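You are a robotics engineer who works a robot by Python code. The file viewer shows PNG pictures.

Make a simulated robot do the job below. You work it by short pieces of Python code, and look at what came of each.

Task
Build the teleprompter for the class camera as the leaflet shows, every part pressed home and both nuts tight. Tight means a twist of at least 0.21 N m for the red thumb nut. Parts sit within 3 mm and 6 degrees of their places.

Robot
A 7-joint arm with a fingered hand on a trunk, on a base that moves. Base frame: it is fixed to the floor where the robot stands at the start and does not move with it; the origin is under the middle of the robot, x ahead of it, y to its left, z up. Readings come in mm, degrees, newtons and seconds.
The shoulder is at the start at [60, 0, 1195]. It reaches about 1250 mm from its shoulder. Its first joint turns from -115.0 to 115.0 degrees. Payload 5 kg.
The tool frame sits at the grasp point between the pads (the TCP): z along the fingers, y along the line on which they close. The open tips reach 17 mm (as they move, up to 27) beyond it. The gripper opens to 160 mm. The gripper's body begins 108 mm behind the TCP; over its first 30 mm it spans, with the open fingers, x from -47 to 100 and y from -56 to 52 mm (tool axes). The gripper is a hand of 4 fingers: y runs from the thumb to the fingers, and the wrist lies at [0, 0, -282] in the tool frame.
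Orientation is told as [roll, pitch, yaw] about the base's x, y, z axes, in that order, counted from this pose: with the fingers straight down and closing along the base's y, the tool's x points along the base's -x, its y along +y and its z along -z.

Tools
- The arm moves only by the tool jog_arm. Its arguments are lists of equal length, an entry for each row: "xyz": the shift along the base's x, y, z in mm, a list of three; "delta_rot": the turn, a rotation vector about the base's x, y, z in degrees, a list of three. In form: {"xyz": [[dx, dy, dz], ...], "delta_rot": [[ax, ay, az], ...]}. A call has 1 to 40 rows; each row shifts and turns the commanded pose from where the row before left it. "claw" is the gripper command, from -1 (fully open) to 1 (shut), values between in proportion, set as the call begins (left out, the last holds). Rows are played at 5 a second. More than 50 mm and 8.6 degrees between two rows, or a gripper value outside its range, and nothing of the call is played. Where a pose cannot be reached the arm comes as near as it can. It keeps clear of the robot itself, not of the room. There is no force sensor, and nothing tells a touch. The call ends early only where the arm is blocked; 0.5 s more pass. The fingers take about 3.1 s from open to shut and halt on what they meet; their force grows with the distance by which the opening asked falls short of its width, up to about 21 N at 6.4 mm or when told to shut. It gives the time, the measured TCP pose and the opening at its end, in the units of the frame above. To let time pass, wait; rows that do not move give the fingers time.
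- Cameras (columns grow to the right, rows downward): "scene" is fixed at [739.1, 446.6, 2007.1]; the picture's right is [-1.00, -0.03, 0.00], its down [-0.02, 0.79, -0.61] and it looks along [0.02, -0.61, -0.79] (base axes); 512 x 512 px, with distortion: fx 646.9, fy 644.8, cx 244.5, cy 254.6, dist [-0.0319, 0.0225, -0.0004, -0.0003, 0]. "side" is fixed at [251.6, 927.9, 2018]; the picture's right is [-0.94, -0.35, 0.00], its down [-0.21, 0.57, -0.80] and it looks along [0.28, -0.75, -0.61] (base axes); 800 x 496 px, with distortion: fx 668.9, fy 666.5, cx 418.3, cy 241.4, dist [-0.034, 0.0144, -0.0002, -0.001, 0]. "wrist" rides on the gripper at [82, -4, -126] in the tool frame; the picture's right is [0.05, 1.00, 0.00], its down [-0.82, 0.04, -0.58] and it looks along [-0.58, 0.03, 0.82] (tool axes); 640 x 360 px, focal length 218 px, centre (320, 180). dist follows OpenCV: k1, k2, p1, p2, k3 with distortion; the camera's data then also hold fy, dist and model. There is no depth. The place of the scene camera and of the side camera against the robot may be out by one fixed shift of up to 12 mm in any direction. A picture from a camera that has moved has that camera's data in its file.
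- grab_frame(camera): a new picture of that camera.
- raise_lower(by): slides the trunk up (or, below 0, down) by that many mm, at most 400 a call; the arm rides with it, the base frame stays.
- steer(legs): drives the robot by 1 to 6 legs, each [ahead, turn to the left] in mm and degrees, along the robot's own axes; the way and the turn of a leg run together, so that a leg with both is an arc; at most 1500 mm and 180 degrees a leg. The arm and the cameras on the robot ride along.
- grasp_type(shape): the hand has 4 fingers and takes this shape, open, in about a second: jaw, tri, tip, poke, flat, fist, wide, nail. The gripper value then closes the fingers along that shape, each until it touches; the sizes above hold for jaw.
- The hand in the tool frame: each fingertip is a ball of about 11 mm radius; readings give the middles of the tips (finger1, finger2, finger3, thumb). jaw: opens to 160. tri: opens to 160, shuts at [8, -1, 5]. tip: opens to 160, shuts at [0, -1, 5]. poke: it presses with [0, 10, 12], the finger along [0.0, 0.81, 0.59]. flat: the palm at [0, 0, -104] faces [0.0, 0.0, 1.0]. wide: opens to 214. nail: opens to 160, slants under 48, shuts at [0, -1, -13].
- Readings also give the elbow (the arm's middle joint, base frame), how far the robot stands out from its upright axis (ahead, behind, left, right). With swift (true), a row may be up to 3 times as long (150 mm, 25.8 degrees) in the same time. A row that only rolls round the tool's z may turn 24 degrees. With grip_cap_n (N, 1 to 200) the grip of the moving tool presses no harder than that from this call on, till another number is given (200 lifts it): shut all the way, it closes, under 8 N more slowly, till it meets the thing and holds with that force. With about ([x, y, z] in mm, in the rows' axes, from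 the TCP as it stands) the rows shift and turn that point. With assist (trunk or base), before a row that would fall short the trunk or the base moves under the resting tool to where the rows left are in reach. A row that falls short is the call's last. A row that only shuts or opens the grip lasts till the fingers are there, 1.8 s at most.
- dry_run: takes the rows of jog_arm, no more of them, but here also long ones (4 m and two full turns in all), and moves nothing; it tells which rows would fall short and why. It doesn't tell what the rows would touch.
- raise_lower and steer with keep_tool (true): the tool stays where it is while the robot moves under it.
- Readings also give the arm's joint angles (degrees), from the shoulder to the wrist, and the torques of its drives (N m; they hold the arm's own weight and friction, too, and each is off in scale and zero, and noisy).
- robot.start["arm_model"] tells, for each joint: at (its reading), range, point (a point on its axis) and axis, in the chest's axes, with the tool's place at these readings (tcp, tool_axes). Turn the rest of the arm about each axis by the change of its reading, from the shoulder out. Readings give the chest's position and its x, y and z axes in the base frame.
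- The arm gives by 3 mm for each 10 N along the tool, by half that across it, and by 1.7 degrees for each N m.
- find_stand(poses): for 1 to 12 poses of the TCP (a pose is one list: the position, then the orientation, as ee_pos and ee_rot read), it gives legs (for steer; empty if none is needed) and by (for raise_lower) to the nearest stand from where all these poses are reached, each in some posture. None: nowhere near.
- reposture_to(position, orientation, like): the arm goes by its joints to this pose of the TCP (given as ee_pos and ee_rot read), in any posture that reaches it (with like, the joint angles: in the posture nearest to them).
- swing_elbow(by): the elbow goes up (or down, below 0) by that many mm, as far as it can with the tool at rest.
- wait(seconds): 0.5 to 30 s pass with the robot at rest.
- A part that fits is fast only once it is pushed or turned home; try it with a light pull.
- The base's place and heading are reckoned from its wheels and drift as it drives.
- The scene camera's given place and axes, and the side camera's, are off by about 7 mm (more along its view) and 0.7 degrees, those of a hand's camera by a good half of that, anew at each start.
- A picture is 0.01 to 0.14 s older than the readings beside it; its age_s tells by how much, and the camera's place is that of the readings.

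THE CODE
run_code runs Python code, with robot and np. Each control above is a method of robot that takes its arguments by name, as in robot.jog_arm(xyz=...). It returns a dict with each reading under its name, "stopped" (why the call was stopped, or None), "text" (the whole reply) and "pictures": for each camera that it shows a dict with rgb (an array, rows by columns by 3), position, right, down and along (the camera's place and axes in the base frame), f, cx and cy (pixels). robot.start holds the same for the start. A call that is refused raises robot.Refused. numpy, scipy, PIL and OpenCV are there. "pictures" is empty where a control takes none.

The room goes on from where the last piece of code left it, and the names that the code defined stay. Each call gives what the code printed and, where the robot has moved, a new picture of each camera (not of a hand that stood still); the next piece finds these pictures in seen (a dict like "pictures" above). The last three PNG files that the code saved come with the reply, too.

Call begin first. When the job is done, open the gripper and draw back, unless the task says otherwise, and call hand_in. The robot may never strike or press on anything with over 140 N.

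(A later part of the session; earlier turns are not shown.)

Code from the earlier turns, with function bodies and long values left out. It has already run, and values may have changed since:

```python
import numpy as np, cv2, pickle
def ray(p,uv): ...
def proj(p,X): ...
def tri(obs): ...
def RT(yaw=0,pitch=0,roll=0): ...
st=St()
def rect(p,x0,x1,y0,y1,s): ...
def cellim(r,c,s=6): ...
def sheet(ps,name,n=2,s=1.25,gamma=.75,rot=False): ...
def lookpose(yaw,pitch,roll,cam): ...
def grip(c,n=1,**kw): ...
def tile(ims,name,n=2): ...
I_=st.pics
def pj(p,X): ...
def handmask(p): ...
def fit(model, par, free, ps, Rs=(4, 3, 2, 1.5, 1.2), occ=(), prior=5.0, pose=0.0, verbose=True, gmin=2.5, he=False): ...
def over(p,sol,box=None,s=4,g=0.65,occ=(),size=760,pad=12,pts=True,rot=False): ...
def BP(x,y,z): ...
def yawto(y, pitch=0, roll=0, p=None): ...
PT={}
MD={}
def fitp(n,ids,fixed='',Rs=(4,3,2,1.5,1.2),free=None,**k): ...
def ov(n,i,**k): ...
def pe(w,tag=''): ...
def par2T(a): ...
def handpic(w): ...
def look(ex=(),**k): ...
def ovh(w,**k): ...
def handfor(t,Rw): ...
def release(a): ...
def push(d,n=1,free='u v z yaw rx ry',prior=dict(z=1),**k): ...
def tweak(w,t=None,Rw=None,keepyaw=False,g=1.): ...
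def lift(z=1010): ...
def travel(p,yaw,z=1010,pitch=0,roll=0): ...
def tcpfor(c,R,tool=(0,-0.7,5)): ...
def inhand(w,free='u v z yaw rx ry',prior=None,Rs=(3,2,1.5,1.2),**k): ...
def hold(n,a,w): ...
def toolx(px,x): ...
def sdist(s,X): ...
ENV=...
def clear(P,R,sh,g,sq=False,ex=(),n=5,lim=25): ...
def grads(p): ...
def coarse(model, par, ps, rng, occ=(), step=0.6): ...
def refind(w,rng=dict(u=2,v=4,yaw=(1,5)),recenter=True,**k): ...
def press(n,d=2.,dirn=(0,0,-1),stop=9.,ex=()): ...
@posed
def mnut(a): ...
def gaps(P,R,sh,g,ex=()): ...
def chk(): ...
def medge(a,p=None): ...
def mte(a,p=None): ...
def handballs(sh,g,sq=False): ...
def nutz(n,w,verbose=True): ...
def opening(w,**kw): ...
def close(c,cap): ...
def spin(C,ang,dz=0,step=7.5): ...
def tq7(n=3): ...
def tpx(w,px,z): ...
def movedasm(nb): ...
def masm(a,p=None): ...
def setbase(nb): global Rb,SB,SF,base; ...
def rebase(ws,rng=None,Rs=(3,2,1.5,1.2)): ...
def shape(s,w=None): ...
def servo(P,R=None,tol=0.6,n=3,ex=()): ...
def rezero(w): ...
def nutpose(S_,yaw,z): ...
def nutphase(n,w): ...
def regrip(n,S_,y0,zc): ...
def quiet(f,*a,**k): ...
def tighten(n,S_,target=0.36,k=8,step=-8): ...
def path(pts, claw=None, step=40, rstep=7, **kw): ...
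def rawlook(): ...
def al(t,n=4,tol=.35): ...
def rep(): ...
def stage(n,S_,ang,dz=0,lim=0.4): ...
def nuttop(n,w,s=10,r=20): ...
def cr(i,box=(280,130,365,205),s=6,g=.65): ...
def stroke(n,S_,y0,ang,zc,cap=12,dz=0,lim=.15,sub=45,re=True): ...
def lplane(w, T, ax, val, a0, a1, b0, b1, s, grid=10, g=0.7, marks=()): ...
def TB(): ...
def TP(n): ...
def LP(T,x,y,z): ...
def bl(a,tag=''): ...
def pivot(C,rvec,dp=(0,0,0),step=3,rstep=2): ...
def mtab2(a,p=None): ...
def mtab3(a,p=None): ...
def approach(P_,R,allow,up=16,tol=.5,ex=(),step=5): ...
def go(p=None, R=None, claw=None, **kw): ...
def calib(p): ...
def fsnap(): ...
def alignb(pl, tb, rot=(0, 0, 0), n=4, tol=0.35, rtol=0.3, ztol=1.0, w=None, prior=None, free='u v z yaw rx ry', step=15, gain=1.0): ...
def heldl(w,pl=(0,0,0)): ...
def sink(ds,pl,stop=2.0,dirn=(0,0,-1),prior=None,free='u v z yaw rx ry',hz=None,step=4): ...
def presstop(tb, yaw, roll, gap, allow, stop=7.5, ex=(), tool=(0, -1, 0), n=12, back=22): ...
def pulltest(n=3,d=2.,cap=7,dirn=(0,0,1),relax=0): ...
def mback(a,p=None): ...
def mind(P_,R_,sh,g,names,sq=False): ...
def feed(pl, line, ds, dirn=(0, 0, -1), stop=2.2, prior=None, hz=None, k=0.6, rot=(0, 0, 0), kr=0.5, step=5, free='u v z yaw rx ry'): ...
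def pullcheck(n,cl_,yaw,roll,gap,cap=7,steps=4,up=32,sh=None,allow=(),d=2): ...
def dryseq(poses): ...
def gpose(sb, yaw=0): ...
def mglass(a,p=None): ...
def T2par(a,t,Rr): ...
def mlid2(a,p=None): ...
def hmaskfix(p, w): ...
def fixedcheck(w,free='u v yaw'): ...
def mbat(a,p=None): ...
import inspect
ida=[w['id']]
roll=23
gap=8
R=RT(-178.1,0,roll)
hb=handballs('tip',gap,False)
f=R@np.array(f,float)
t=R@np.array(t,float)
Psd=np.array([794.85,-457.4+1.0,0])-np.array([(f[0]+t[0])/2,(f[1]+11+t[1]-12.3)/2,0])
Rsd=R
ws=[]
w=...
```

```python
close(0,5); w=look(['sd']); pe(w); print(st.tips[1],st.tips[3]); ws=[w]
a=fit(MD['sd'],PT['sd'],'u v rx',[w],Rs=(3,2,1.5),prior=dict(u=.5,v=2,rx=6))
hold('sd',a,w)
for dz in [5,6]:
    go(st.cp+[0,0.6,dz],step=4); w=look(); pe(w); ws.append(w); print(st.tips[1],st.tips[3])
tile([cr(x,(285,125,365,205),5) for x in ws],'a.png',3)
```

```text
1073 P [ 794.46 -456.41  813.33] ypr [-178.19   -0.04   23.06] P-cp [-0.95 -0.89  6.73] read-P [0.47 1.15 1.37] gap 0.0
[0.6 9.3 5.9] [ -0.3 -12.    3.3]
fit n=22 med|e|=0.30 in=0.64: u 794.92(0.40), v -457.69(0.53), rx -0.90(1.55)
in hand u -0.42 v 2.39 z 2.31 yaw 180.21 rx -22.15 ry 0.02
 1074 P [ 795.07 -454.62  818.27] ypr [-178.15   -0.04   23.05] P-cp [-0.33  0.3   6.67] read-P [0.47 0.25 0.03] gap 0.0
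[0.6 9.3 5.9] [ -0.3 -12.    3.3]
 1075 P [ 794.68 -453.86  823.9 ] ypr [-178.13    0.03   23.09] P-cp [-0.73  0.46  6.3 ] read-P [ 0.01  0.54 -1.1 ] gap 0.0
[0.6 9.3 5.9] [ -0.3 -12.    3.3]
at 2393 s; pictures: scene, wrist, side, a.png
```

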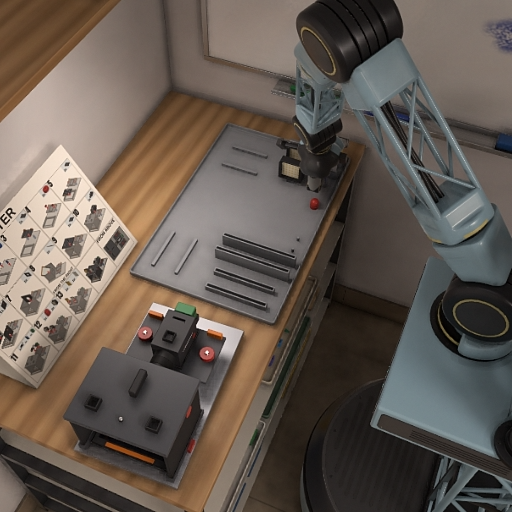

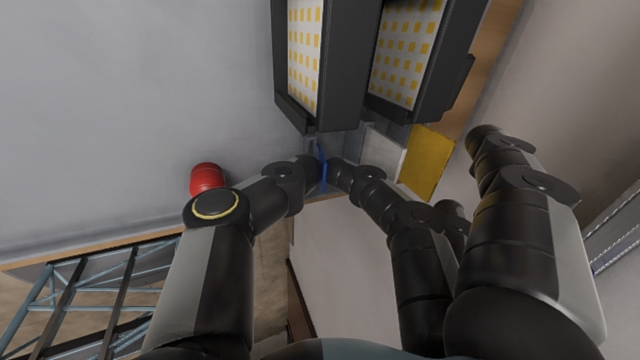

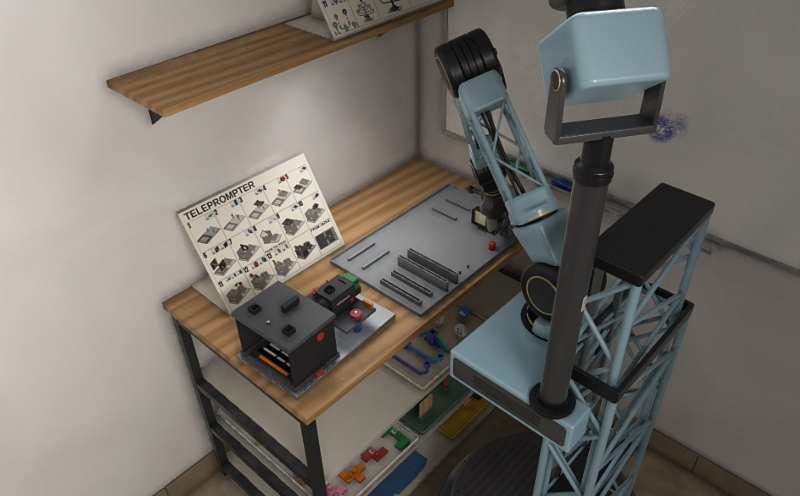

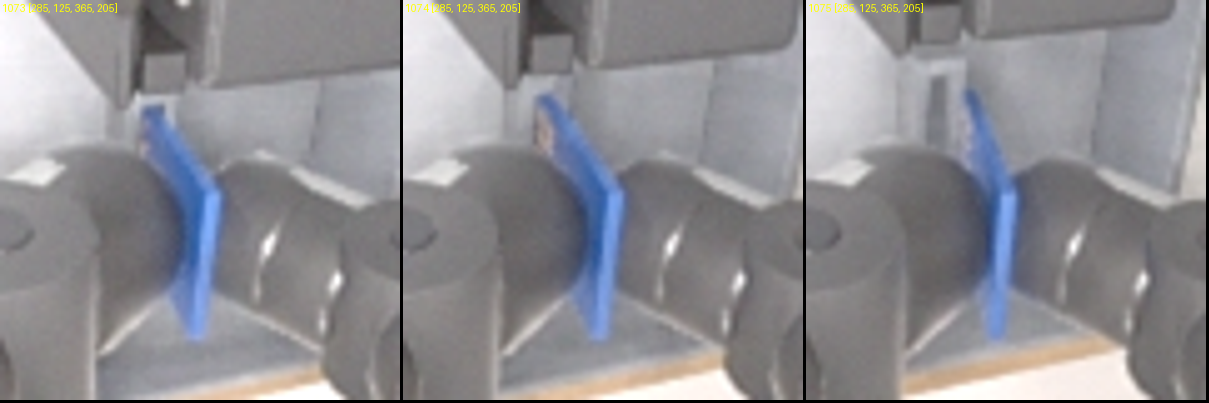

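```python
go(st.cp+[0,8,25],step=8); go(st.cp+[0,25,50],step=20); st.allow=set()
grip(1,grip_cap_n=12)
go([830,-340,900],RT(-178,0,8)); w=look(); print(st.tips[1],st.tips[3],st.gap)
st.h.update(rx=-9,v=1,z=1); st.h0=dict(st.h)
inhand(w,prior=dict(u=1,v=3,z=3,yaw=3,rx=10,ry=3)); 
tile([ovh(w,size=600),cr(w,(285,125,365,205),7)],'a.png',2)
```

```text
[-0.5  8.3  6.4] [  0.3 -11.    3.3] 0.0
fit n=23 med|e|=0.13 in=0.74: u -0.04(0.89), v 1.06(0.29), z 2.59(1.13), yaw 180.40(1.16), rx -9.23(1.22), ry -1.45(1.32)
at 2398 s; pictures: scene, wrist, side, a.png
```

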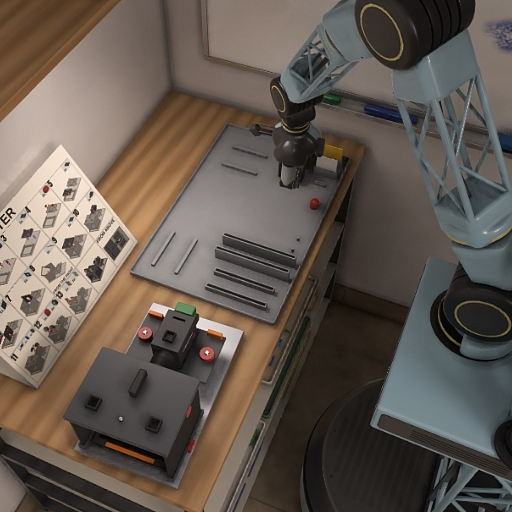

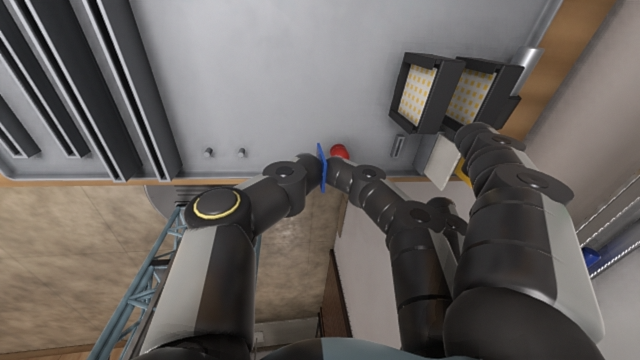

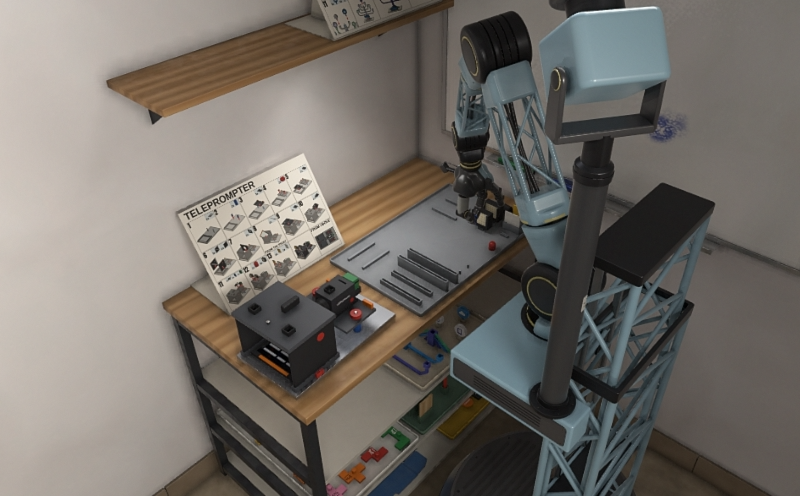

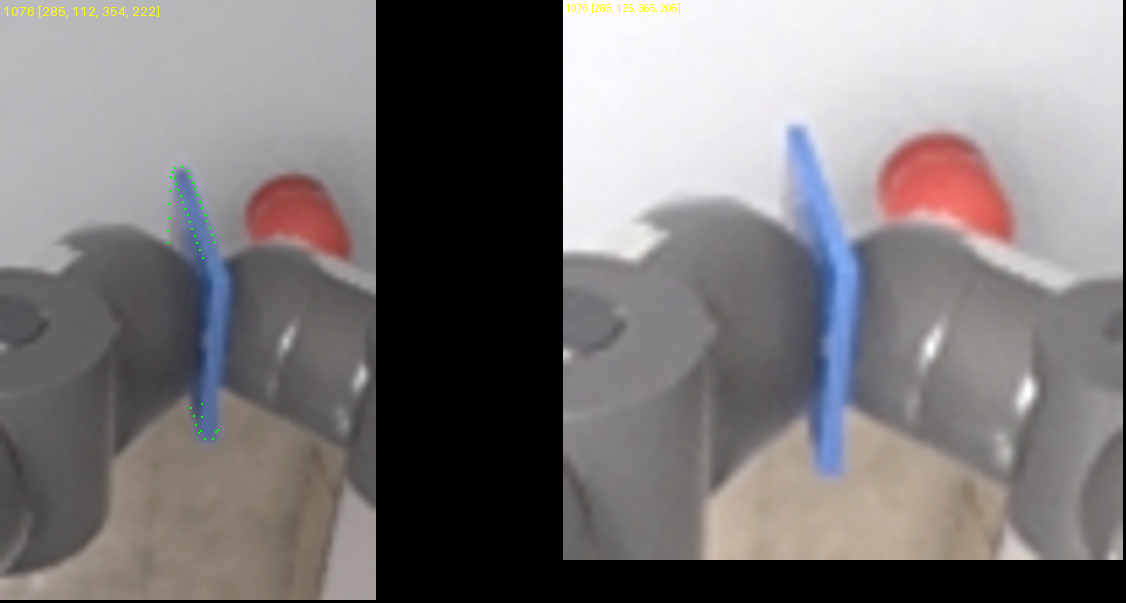

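```python
import types
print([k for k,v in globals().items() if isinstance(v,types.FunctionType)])
print(ENV.keys())
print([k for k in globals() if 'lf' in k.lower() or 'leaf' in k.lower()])
print(I_[5].keys())
# wrist pictures taken closest to the leaflet's step 11
c11=np.array([1150,270,830.])
out=[]
for i,x in enumerate(I_):
    if x is None or 'P' not in x: continue
    try: 
        C=np.array(x['C']) if 'C' in x else None
    except: C=None
    out.append((np.linalg.norm(x['P']-c11),i))
print(sorted(out)[:20])
```

```text
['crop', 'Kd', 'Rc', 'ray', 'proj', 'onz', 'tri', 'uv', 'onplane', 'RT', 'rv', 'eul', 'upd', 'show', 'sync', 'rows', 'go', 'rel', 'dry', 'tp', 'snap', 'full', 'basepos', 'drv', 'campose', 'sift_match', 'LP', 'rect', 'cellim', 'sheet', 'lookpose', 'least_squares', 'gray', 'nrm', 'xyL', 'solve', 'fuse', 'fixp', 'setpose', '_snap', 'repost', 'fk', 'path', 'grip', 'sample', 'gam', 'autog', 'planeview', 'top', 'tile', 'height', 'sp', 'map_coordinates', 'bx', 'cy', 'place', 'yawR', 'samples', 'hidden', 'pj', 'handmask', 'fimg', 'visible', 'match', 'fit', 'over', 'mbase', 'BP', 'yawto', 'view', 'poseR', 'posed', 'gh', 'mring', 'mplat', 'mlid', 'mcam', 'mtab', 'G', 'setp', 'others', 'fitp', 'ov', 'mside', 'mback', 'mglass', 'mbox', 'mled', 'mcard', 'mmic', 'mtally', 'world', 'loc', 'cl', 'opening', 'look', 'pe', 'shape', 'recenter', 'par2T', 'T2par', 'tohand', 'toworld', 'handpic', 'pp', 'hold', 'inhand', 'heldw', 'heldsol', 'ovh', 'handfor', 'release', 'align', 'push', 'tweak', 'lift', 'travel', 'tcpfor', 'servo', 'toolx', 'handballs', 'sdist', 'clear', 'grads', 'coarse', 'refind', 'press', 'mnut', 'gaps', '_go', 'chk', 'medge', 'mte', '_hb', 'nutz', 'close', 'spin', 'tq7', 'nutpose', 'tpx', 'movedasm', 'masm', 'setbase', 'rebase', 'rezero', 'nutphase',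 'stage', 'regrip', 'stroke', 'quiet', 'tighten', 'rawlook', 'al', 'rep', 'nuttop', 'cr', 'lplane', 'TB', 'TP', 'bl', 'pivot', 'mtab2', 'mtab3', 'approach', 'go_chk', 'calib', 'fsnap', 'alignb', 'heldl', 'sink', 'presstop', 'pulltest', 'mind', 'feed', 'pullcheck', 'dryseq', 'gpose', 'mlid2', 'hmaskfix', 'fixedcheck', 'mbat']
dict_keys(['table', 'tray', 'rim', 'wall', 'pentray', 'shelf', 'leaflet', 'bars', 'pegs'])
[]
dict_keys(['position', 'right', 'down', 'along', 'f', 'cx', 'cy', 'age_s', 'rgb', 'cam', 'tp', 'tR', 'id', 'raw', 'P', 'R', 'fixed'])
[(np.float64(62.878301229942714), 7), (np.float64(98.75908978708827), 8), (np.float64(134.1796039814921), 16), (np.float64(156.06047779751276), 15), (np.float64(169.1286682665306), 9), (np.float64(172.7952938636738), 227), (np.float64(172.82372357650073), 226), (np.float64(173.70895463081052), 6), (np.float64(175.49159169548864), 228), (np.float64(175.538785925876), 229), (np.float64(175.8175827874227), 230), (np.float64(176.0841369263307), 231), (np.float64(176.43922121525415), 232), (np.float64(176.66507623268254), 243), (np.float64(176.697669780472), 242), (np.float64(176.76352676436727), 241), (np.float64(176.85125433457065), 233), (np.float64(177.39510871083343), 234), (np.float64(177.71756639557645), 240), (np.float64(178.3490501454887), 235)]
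at 2398 s; pictures: none, as the robot has not moved
```

```python
from PIL import Image
tile([Image.fromarray(I_[i]['rgb']) for i in [7,8,15,16]],'a.png',2)
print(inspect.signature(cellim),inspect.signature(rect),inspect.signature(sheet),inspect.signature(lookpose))
```

```text
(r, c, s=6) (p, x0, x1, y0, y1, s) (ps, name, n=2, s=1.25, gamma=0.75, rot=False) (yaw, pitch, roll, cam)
at 2398 s; pictures: a.png
```

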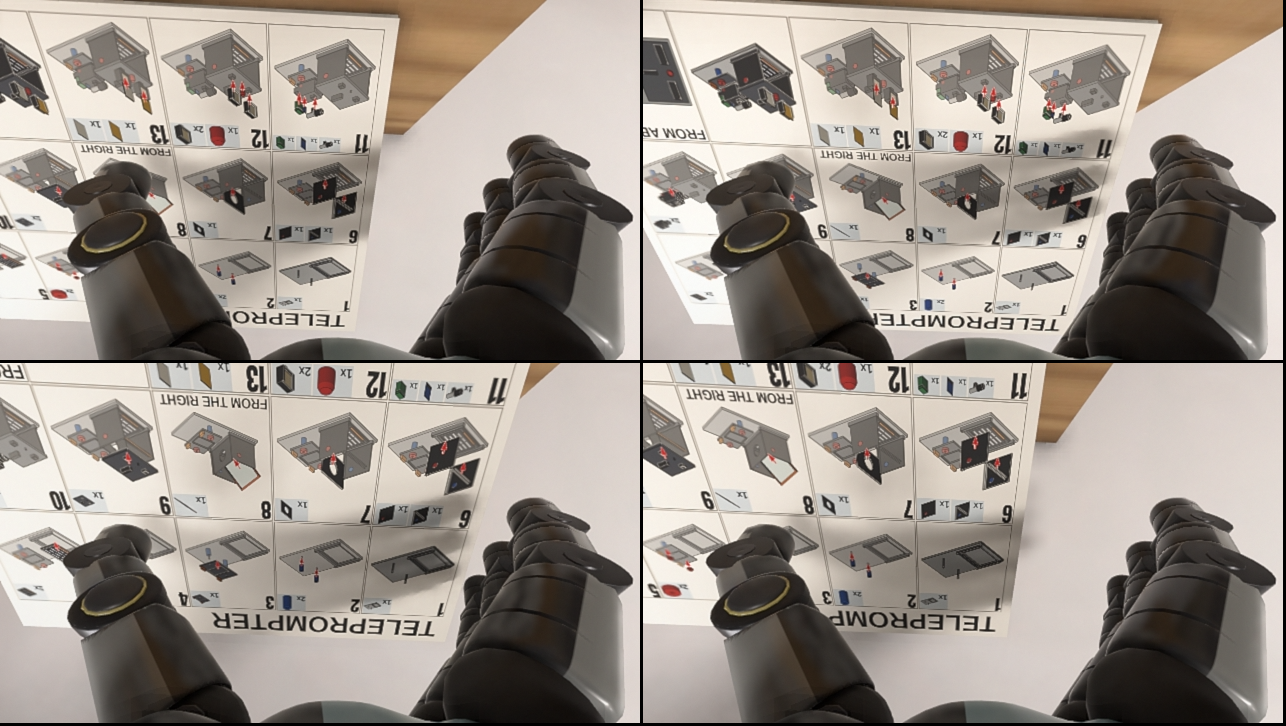

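```python
def big(i,box,s): return Image.fromarray(I_[i]['rgb']).crop(box).resize(((box[2]-box[0])*s,(box[3]-box[1])*s),Image.LANCZOS).rotate(180)
tile([big(7,(265,30,385,160),6),big(15,(380,0,520,50),5)],'a.png',2)
try:
    ims=[cellim(2,c,s=6) for c in range(5)]
    ims=[Image.fromarray(x) if isinstance(x,np.ndarray) else x for x in ims]
    print([x.size for x in ims])
    tile(ims[:3],'b.png',3); tile(ims[3:],'c.png',2)
except Exception as e: print(e)
```

```text
[(552, 576), (552, 576), (552, 576), (552, 576), (552, 576)]
at 2398 s; pictures: a.png, b.png, c.png
```

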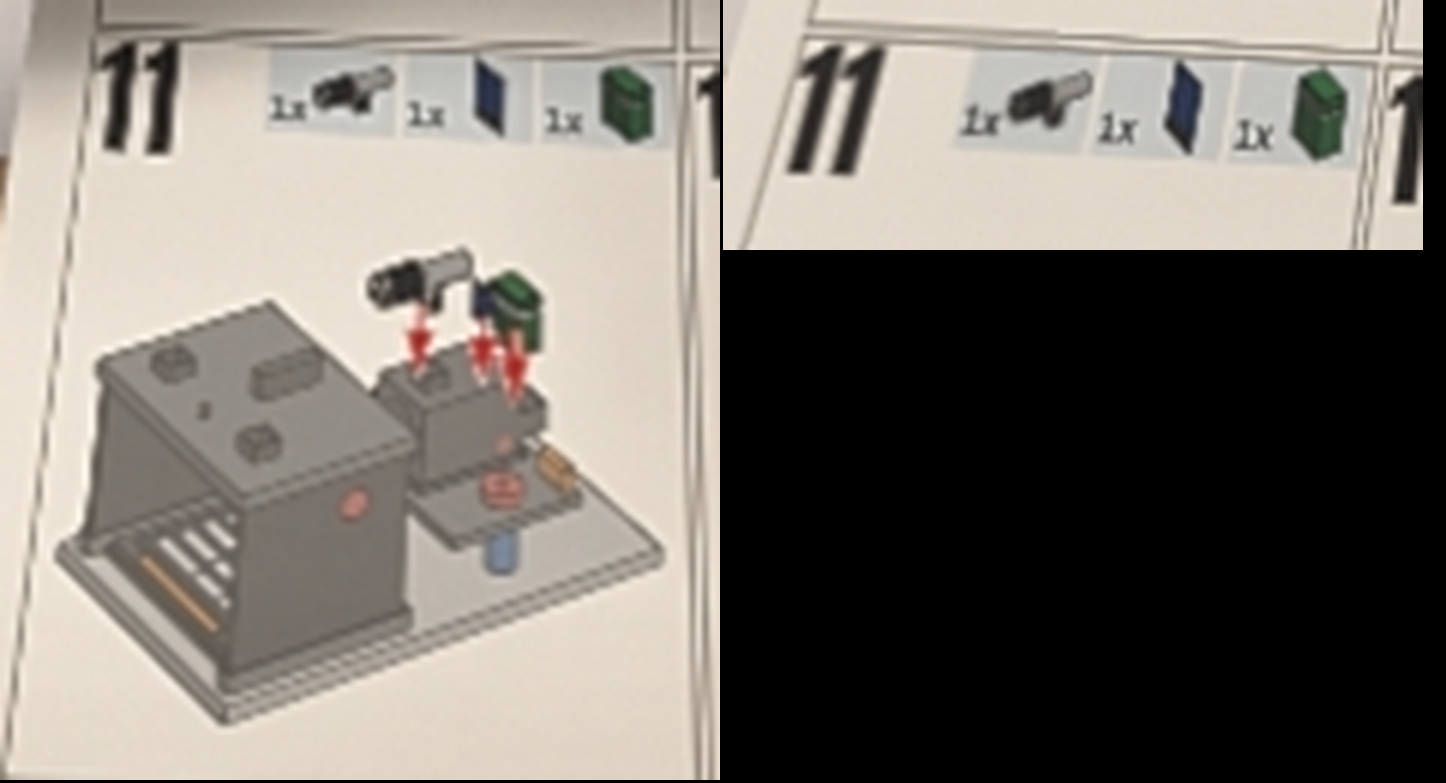

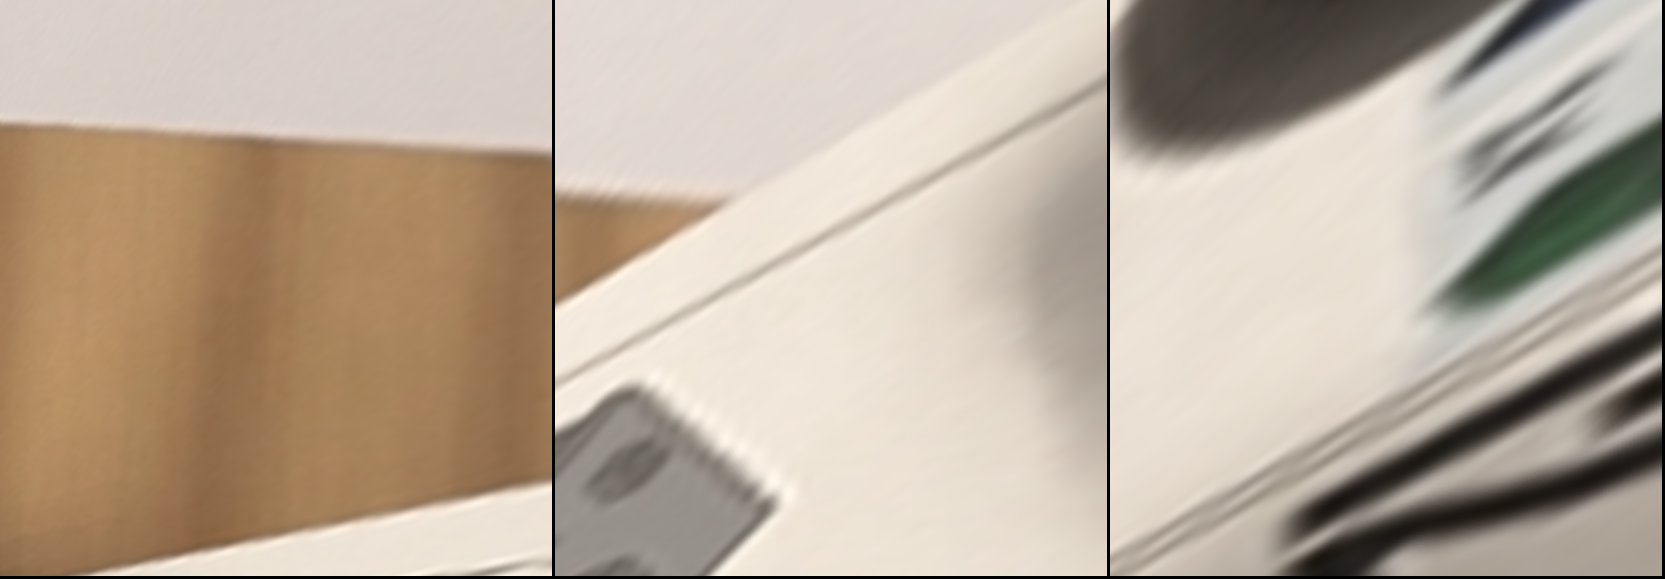

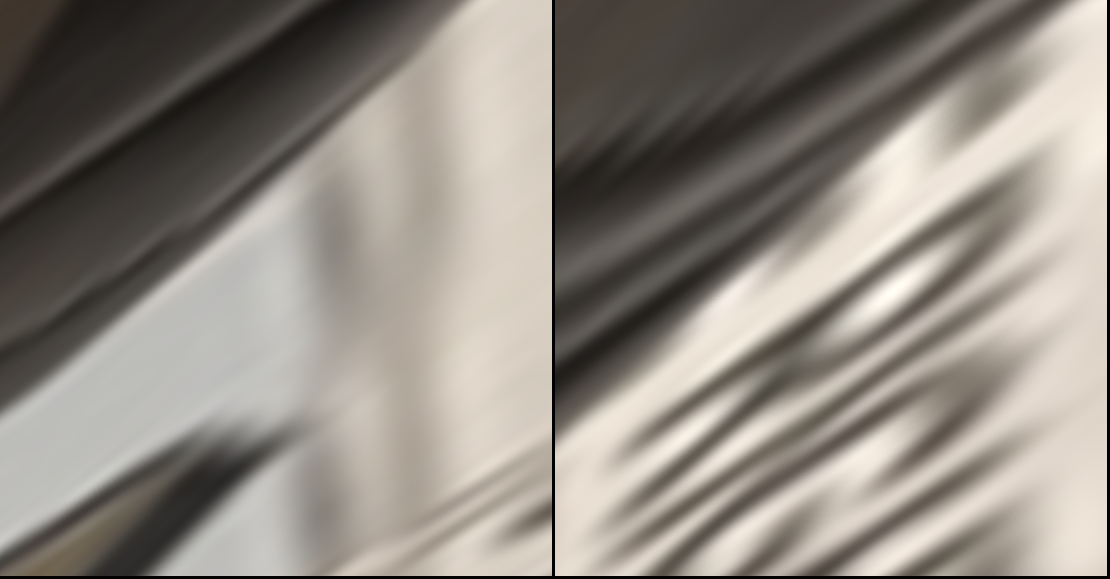

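```python
print(ENV['leaflet']); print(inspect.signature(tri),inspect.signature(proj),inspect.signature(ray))
lift(1000); go([950,-100,1030],RT(-120,0,4)); st.yaw=-120
yawto(-40,0,0,[1010,120,1020]); w1=rawlook(); 
go([1010,200,1030]); w2=rawlook()
tile([Image.fromarray(x['rgb']) for x in [w1,w2]],'a.png',2)
```

```text
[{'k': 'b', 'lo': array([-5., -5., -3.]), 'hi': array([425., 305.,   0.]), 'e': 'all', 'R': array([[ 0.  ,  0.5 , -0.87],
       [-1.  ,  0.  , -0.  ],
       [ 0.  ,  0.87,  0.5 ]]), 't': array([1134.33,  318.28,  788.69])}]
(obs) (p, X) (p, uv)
at 2406 s; pictures: scene, wrist, side, a.png
```

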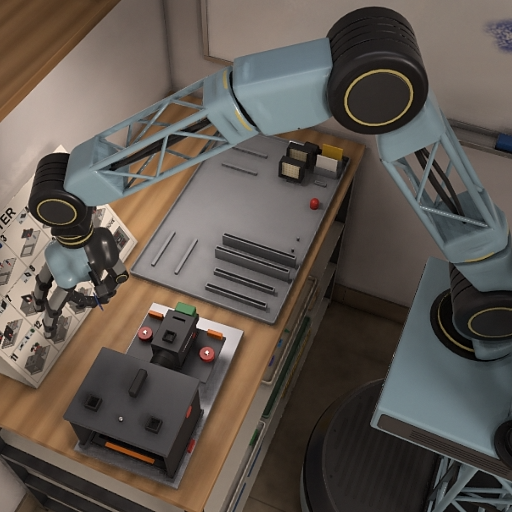

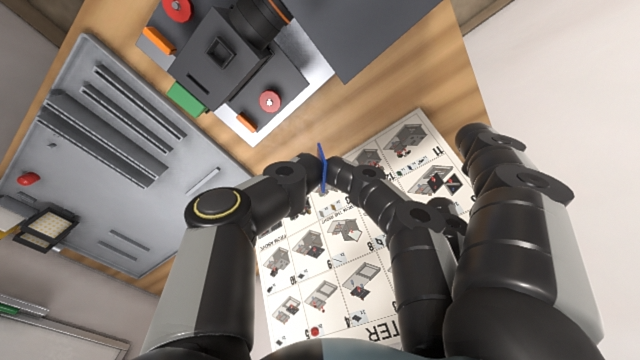

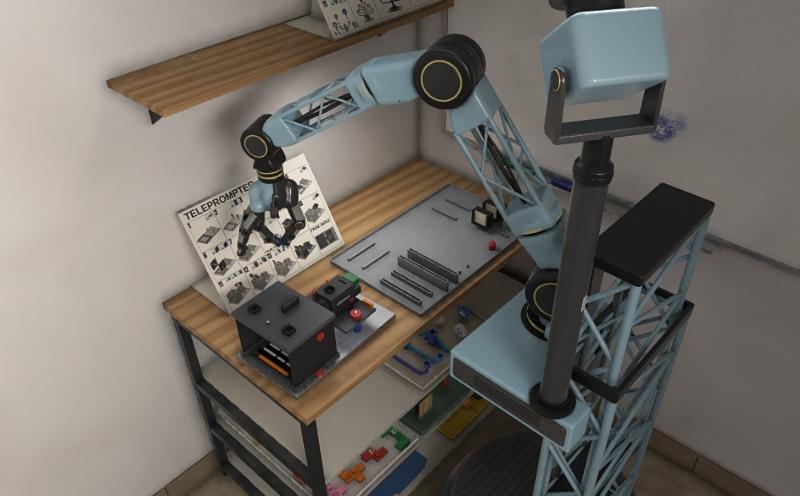

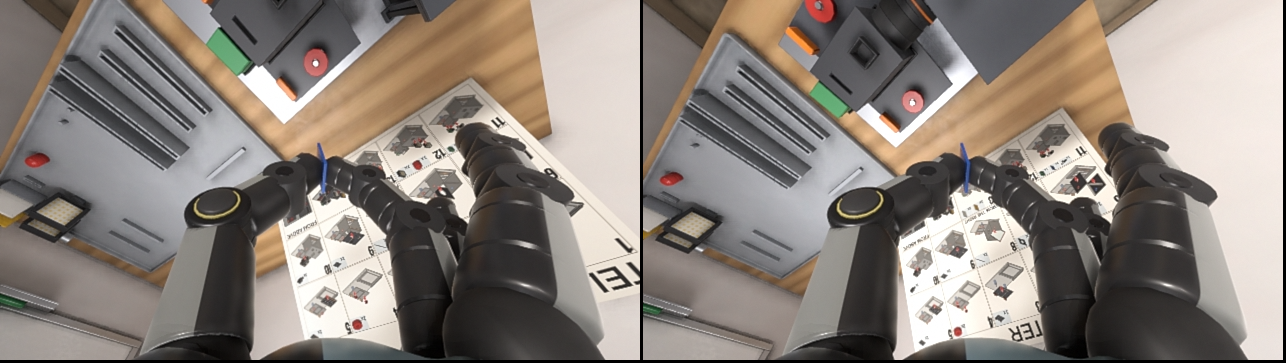

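```python
L=ENV['leaflet'][0]; TL=(L['t'],L['R'])
w2=look()
im=lplane(w2,TL,2,0,-10,200,-10,130,5,True)
tile([im if not isinstance(im,np.ndarray) else Image.fromarray(im)],'a.png',1)
```

```text
at 2406 s; pictures: scene, wrist, side, a.png
```

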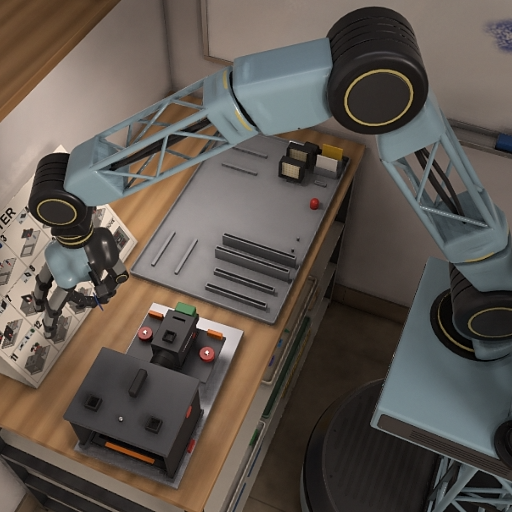

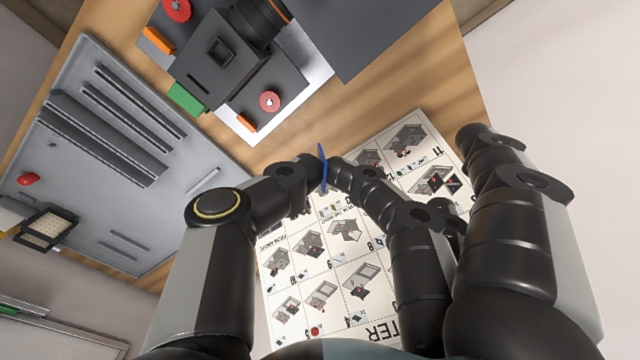

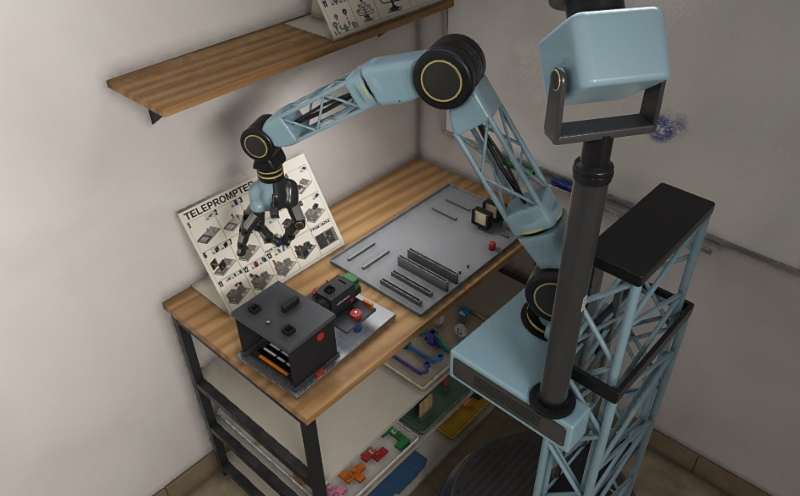

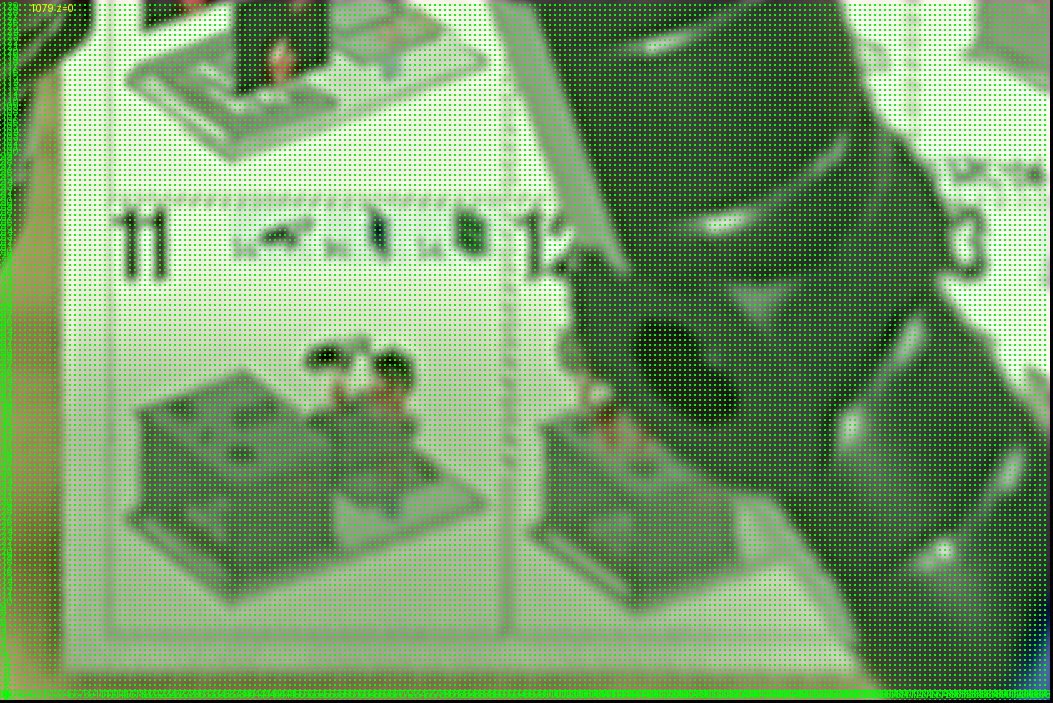

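```python
ic=TL[0]+TL[1]@np.array([65.6,83.6,0])
# camera in tool frame from the last picture
Ct=w2['R'].T@(np.array(w2['tp'])-w2['P']) if 0 else None
print({k:(v if k!='rgb' and k!='raw' else None) for k,v in w2.items()})
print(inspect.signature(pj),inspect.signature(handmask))
```

```text
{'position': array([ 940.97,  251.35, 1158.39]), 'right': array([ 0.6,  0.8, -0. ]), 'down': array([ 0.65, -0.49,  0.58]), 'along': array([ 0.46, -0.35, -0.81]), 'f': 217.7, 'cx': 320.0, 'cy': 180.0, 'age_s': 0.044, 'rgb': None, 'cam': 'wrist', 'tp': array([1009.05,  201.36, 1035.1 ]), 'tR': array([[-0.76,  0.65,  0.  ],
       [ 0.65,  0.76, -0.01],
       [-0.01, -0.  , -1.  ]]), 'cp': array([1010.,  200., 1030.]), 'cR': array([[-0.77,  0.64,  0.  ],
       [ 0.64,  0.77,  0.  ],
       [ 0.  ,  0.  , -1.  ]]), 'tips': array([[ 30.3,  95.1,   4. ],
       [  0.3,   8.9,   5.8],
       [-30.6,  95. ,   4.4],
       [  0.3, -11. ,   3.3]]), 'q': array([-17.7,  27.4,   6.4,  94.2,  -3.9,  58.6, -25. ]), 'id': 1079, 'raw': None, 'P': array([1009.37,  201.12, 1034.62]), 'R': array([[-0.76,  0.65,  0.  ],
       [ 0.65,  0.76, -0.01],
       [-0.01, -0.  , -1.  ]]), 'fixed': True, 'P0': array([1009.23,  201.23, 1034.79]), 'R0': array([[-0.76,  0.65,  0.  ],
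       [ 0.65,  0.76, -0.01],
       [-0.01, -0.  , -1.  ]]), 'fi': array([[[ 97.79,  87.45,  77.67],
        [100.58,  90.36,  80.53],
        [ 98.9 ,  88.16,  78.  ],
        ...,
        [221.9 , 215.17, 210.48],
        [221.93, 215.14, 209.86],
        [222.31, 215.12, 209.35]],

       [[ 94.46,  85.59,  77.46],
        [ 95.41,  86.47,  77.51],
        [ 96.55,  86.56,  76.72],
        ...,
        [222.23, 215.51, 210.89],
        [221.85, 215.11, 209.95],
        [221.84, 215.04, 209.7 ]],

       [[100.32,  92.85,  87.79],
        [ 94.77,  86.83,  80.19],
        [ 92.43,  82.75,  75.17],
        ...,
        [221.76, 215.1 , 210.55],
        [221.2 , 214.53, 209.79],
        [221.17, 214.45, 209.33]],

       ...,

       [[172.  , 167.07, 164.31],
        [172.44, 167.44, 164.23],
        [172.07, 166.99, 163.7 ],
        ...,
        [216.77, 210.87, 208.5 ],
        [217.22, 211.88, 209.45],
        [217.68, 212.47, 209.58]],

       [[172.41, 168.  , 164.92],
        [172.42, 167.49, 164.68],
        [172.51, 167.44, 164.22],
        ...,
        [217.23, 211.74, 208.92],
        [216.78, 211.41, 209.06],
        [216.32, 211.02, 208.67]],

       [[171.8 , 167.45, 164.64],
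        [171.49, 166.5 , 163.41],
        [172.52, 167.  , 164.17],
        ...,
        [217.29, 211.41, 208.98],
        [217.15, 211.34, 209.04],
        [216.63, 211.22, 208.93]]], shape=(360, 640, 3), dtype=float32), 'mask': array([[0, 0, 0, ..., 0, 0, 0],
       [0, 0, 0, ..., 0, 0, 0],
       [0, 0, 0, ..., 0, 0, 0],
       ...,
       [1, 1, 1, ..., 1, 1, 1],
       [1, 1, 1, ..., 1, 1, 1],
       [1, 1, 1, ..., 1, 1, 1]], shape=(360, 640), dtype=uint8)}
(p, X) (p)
at 2406 s; pictures: none, as the robot has not moved
```

```python
Ct=w2['R'].T@(w2['position']-w2['P']); At=w2['R'].T@np.c_[w2['right'],w2['down'],w2['along']]
hb=handballs('tip',0,True); HX=np.array([b[1] for b in hb]+[[0,0,25]],float); HR=np.array([b[2] for b in hb]+[16],float)
OBS=[s for n in ['leaflet','table','shelf'] for s in ENV[n]]+[s for n in ['lid','blue','cam','base'] for s in MD[n](PT[n]) if not s.get('ghost')]
import cv2
mk=cv2.dilate(w2['mask'],np.ones((21,21),np.uint8))
rng=np.random.default_rng(0); res=[]
import time; t0=time.time()
for it in range(30000):
    yaw=rng.uniform(-200,50); pit=rng.uniform(-45,45); rol=rng.uniform(-45,45)
    R=RT(yaw,pit,rol); px=rng.uniform(20,620); py=rng.uniform(20,300)
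    if mk[int(py),int(px)]: continue
    d=rng.uniform(40,140); dc=np.array([(px-320)/217.7,(py-180)/217.7,1.]); Xc=dc/np.linalg.norm(dc)*d
    A=R@At; C=ic-A@Xc; P_=C-R@Ct
    if (C-ic)@TL[1][:,2]<30: continue
    E=A.T@TL[1][:,:2]; J=217.7/Xc[2]*(E[:2]-np.outer(Xc[:2]/Xc[2],E[2])); sv=np.linalg.svd(J)[1]
    if sv[1]<2.0: continue
    X=HX@R.T+P_; cl_=min((sdist(s,X)-HR).min() for s in OBS)
    if cl_>22: res.append((sv[1],sv[0],cl_,yaw,pit,rol,P_,px,py,d))
res.sort(key=lambda r:-r[0]); print(time.time()-t0,len(res))
for r in res[:15]: print(np.round(r[:6],1),r[6].round(0),np.round(r[7:],0))
```

```text
3.87978196144104 4
[  2.8   4.6  23.5  48.1 -36.8  42.2] [1112.  345.  923.] [ 30. 101. 127.]
[   2.5    5.3   26.9 -195.9    1.    32.6] [1074.  189.  851.] [68. 24. 95.]
[   2.5    4.8   26.4 -178.    10.9   42.9] [1104.  169.  846.] [124.  46.  87.]
[   2.     6.6   28.8 -178.     4.1   31.8] [1102.  150.  851.] [ 21.  31. 103.]
at 2406 s; pictures: none, as the robot has not moved
```

```python
ref=I_[7]['rgb']; S=12; box=(268,95,372,158)
def up(img,box,S): 
    M=np.array([[1/S,0,box[0]+.5/S-.5],[0,1/S,box[1]+.5/S-.5]]); return cv2.warpAffine(img,M,((box[2]-box[0])*S,(box[3]-box[1])*S),flags=cv2.INTER_LANCZOS4|cv2.WARP_INVERSE_MAP),M
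sift=cv2.SIFT_create(); 
def kp(img): 
    g=cv2.resize(cv2.cvtColor(img,cv2.COLOR_RGB2GRAY),None,fx=3,fy=3,interpolation=cv2.INTER_CUBIC); k,d=sift.detectAndCompute(g,None); return (np.array([x.pt for x in k])+.5)/3-.5,d
k0,d0=kp(ref); outs=[]
refu,M0=up(ref,box,S)
for i in range(4,22):
    x=I_[i]
    if x['cam']!='wrist': continue
    k1,d1=kp(x['rgb']); m=cv2.BFMatcher().knnMatch(d0,d1,2); m=[a for a,b in m if a.distance<.75*b.distance and k0[a.queryIdx][1]<165 and k0[a.queryIdx][0]<400]
    if len(m)<12: continue
    H,inl=cv2.findHomography(k0[[a.queryIdx for a in m]],k1[[a.trainIdx for a in m]],cv2.RANSAC,1.0)
    if H is None or inl.sum()<15: continue
    Hs=H@np.vstack([M0,[0,0,1]]); im=cv2.warpPerspective(x['rgb'],Hs,refu.shape[1::-1],flags=cv2.INTER_LANCZOS4|cv2.WARP_INVERSE_MAP)
    print(i,inl.sum()); outs.append((i,im))
ims=[Image.fromarray(im[:, 0:720][280:]).rotate(180) for i,im in outs]
tile(ims,'a.png',2)
```

```text
4 65
5 74
6 69
7 1377
8 240
9 85
10 44
12 43
13 41
14 47
15 77
16 91
17 19
at 2406 s; pictures: none, as the robot has not moved
```

```python
ims=[Image.fromarray(im[430:720,290:560]).rotate(180) for i,im in outs]
tile(ims,'a.png',5)
```

```text
at 2406 s; pictures: a.png
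```

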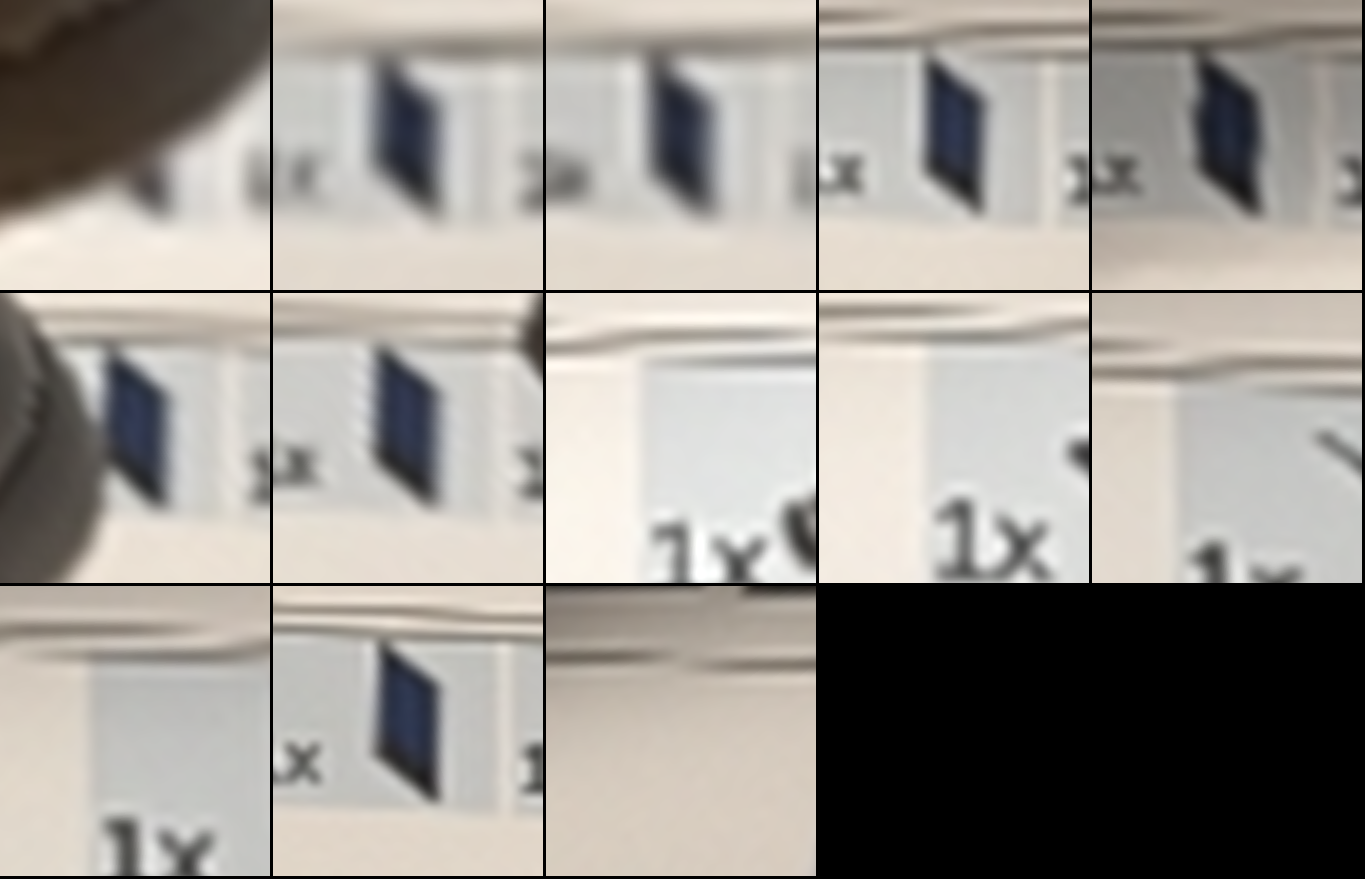

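```python
Tc=TP('cam'); sdl=TB()[1].T@(LP(Tc,0,-27.7,61.06)-TB()[0]); print(sdl)
go([950,110,1020]); yawto(PT['cam']['yaw']-180.4,0,9.2,BP(sdl[0],sdl[1],185)); w=look()
inhand(w,free='u v z yaw rx ry h',prior=dict(u=.7,v=2,z=.7,yaw=3,rx=5,ry=3,h=1.5)); print(heldl(w,(0,0,-st.h['h'])))
tile([ovh(w,size=600),cr(w,(265,95,385,205),6)],'a.png',2)
```

```text
[   0.37 -197.69  107.86]
fit n=23 med|e|=0.09 in=0.83: u -0.15(0.57), v 1.28(0.22), z 1.14(0.62), yaw 180.60(0.86), rx -7.87(0.87), ry -1.87(1.89), h 31.57(1.35)
(array([  -1.52, -198.96,  160.82]), array([-1.17,  2.24, -0.29]))
at 2412 s; pictures: scene, wrist, side, a.png
```

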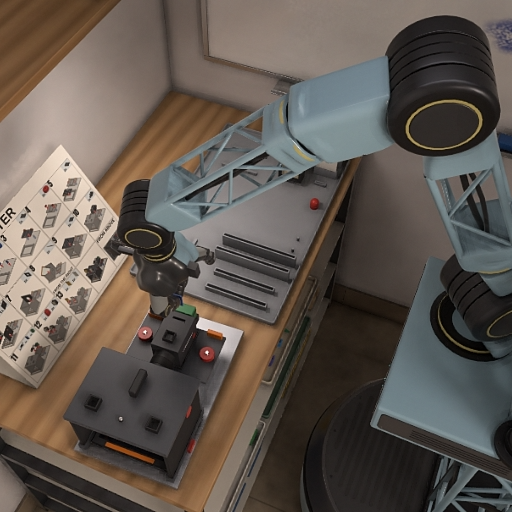

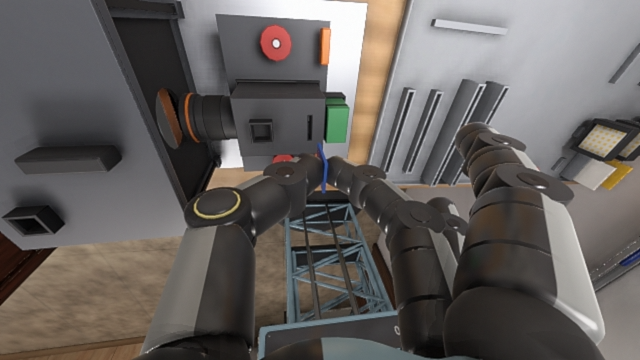

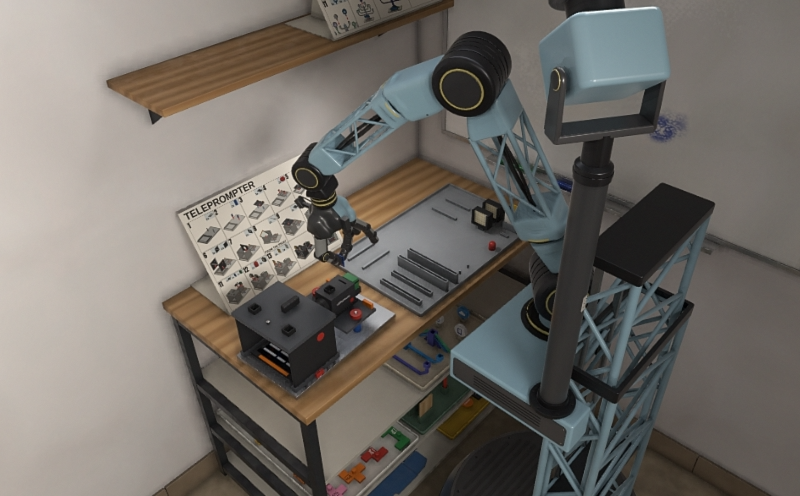

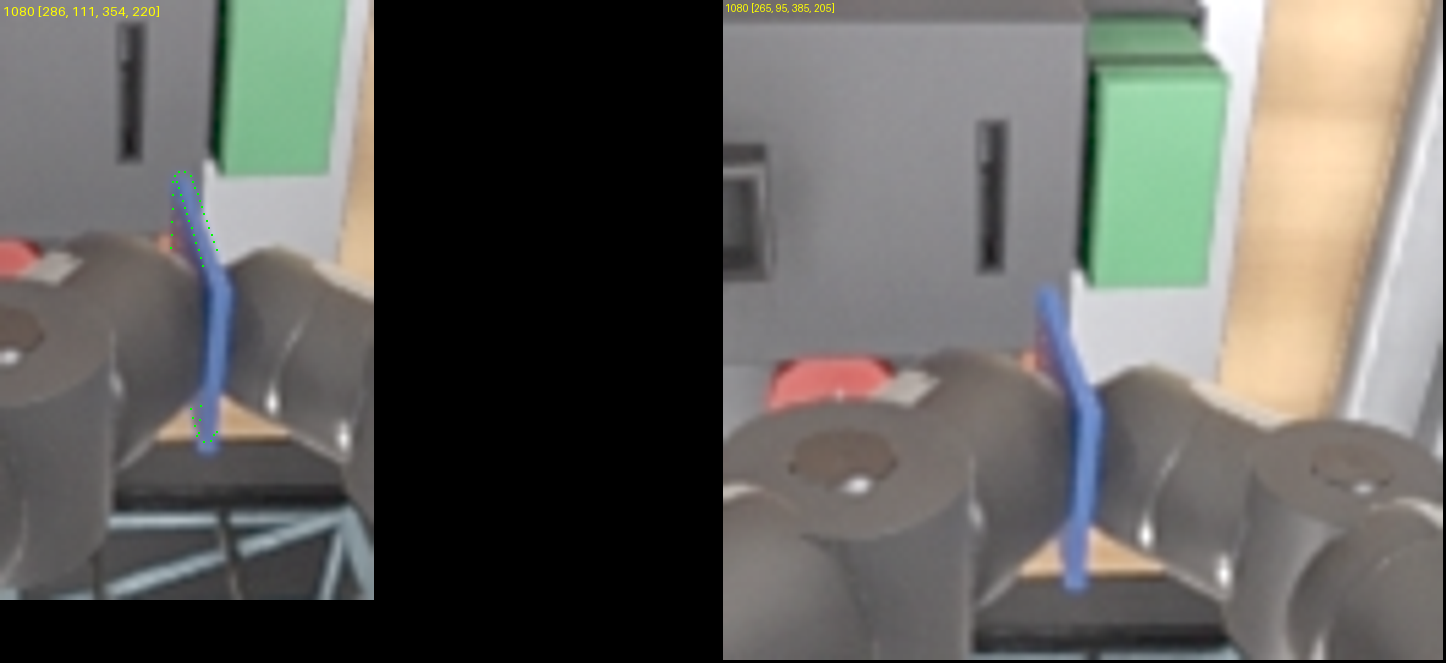

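```python
def sdcorners(w):
    im=w['rgb'].astype(float); b=im[...,2]-(im[...,0]+im[...,1])/2
    sub=b[135:200,312:334]; pr=np.sort(sub,1)[:,-3:].mean(1)
    return pr
print(np.c_[np.arange(135,200),sdcorners(w).round(0)][[*range(4,14),*range(52,63)]].T)
hp=handpic(w)
def cornersproj(h):
    t,R=par2T(h); X=np.array([[12,0,-h['h']],[12,0,0],[-12,0,0],[-12,0,-h['h']]])@R.T+t
    r=pj(hp,X); return np.round(r[0] if isinstance(r,tuple) else r,1)
print(cornersproj(st.h))
print(cornersproj(dict(st.h,u=-.42,z=2.3,ry=0,h=32)))
print(cornersproj(dict(st.h,u=-.42,z=2.3,ry=0,h=30.6)))
im=Image.fromarray(w['rgb']).crop((305,135,340,200)).resize((35*14,65*14),Image.BICUBIC)
from PIL import ImageDraw
d=ImageDraw.Draw(im)
for y in range(135,200,5): d.line([(0,(y-135+.5)*14),(30,(y-135+.5)*14)],fill='red'); d.text((32,(y-135)*14),str(y),fill='red')
im.save('a.png')
```

```text
[[139. 140. 141. 142. 143. 144. 145. 146. 147. 148. 187. 188. 189. 190. 191. 192. 193. 194. 195. 196. 197.]
 [  4.   5.   9.  24.  44.  60.  66.  64.  64.  63.  53.  51.  51.  55.  57.  49.  30.  11.   2.  -0.  -0.]]
[[318.6 141.8]
 [325.1 161.2]
 [323.3 190.9]
 [317.6 168.6]]
[[318.7 140.8]
 [325.2 162.1]
 [323.3 191.2]
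 [317.5 167.4]]
[[318.9 141.6]
 [325.2 162.1]
 [323.3 191.2]
 [317.7 168.3]]
at 2412 s; pictures: a.png
```

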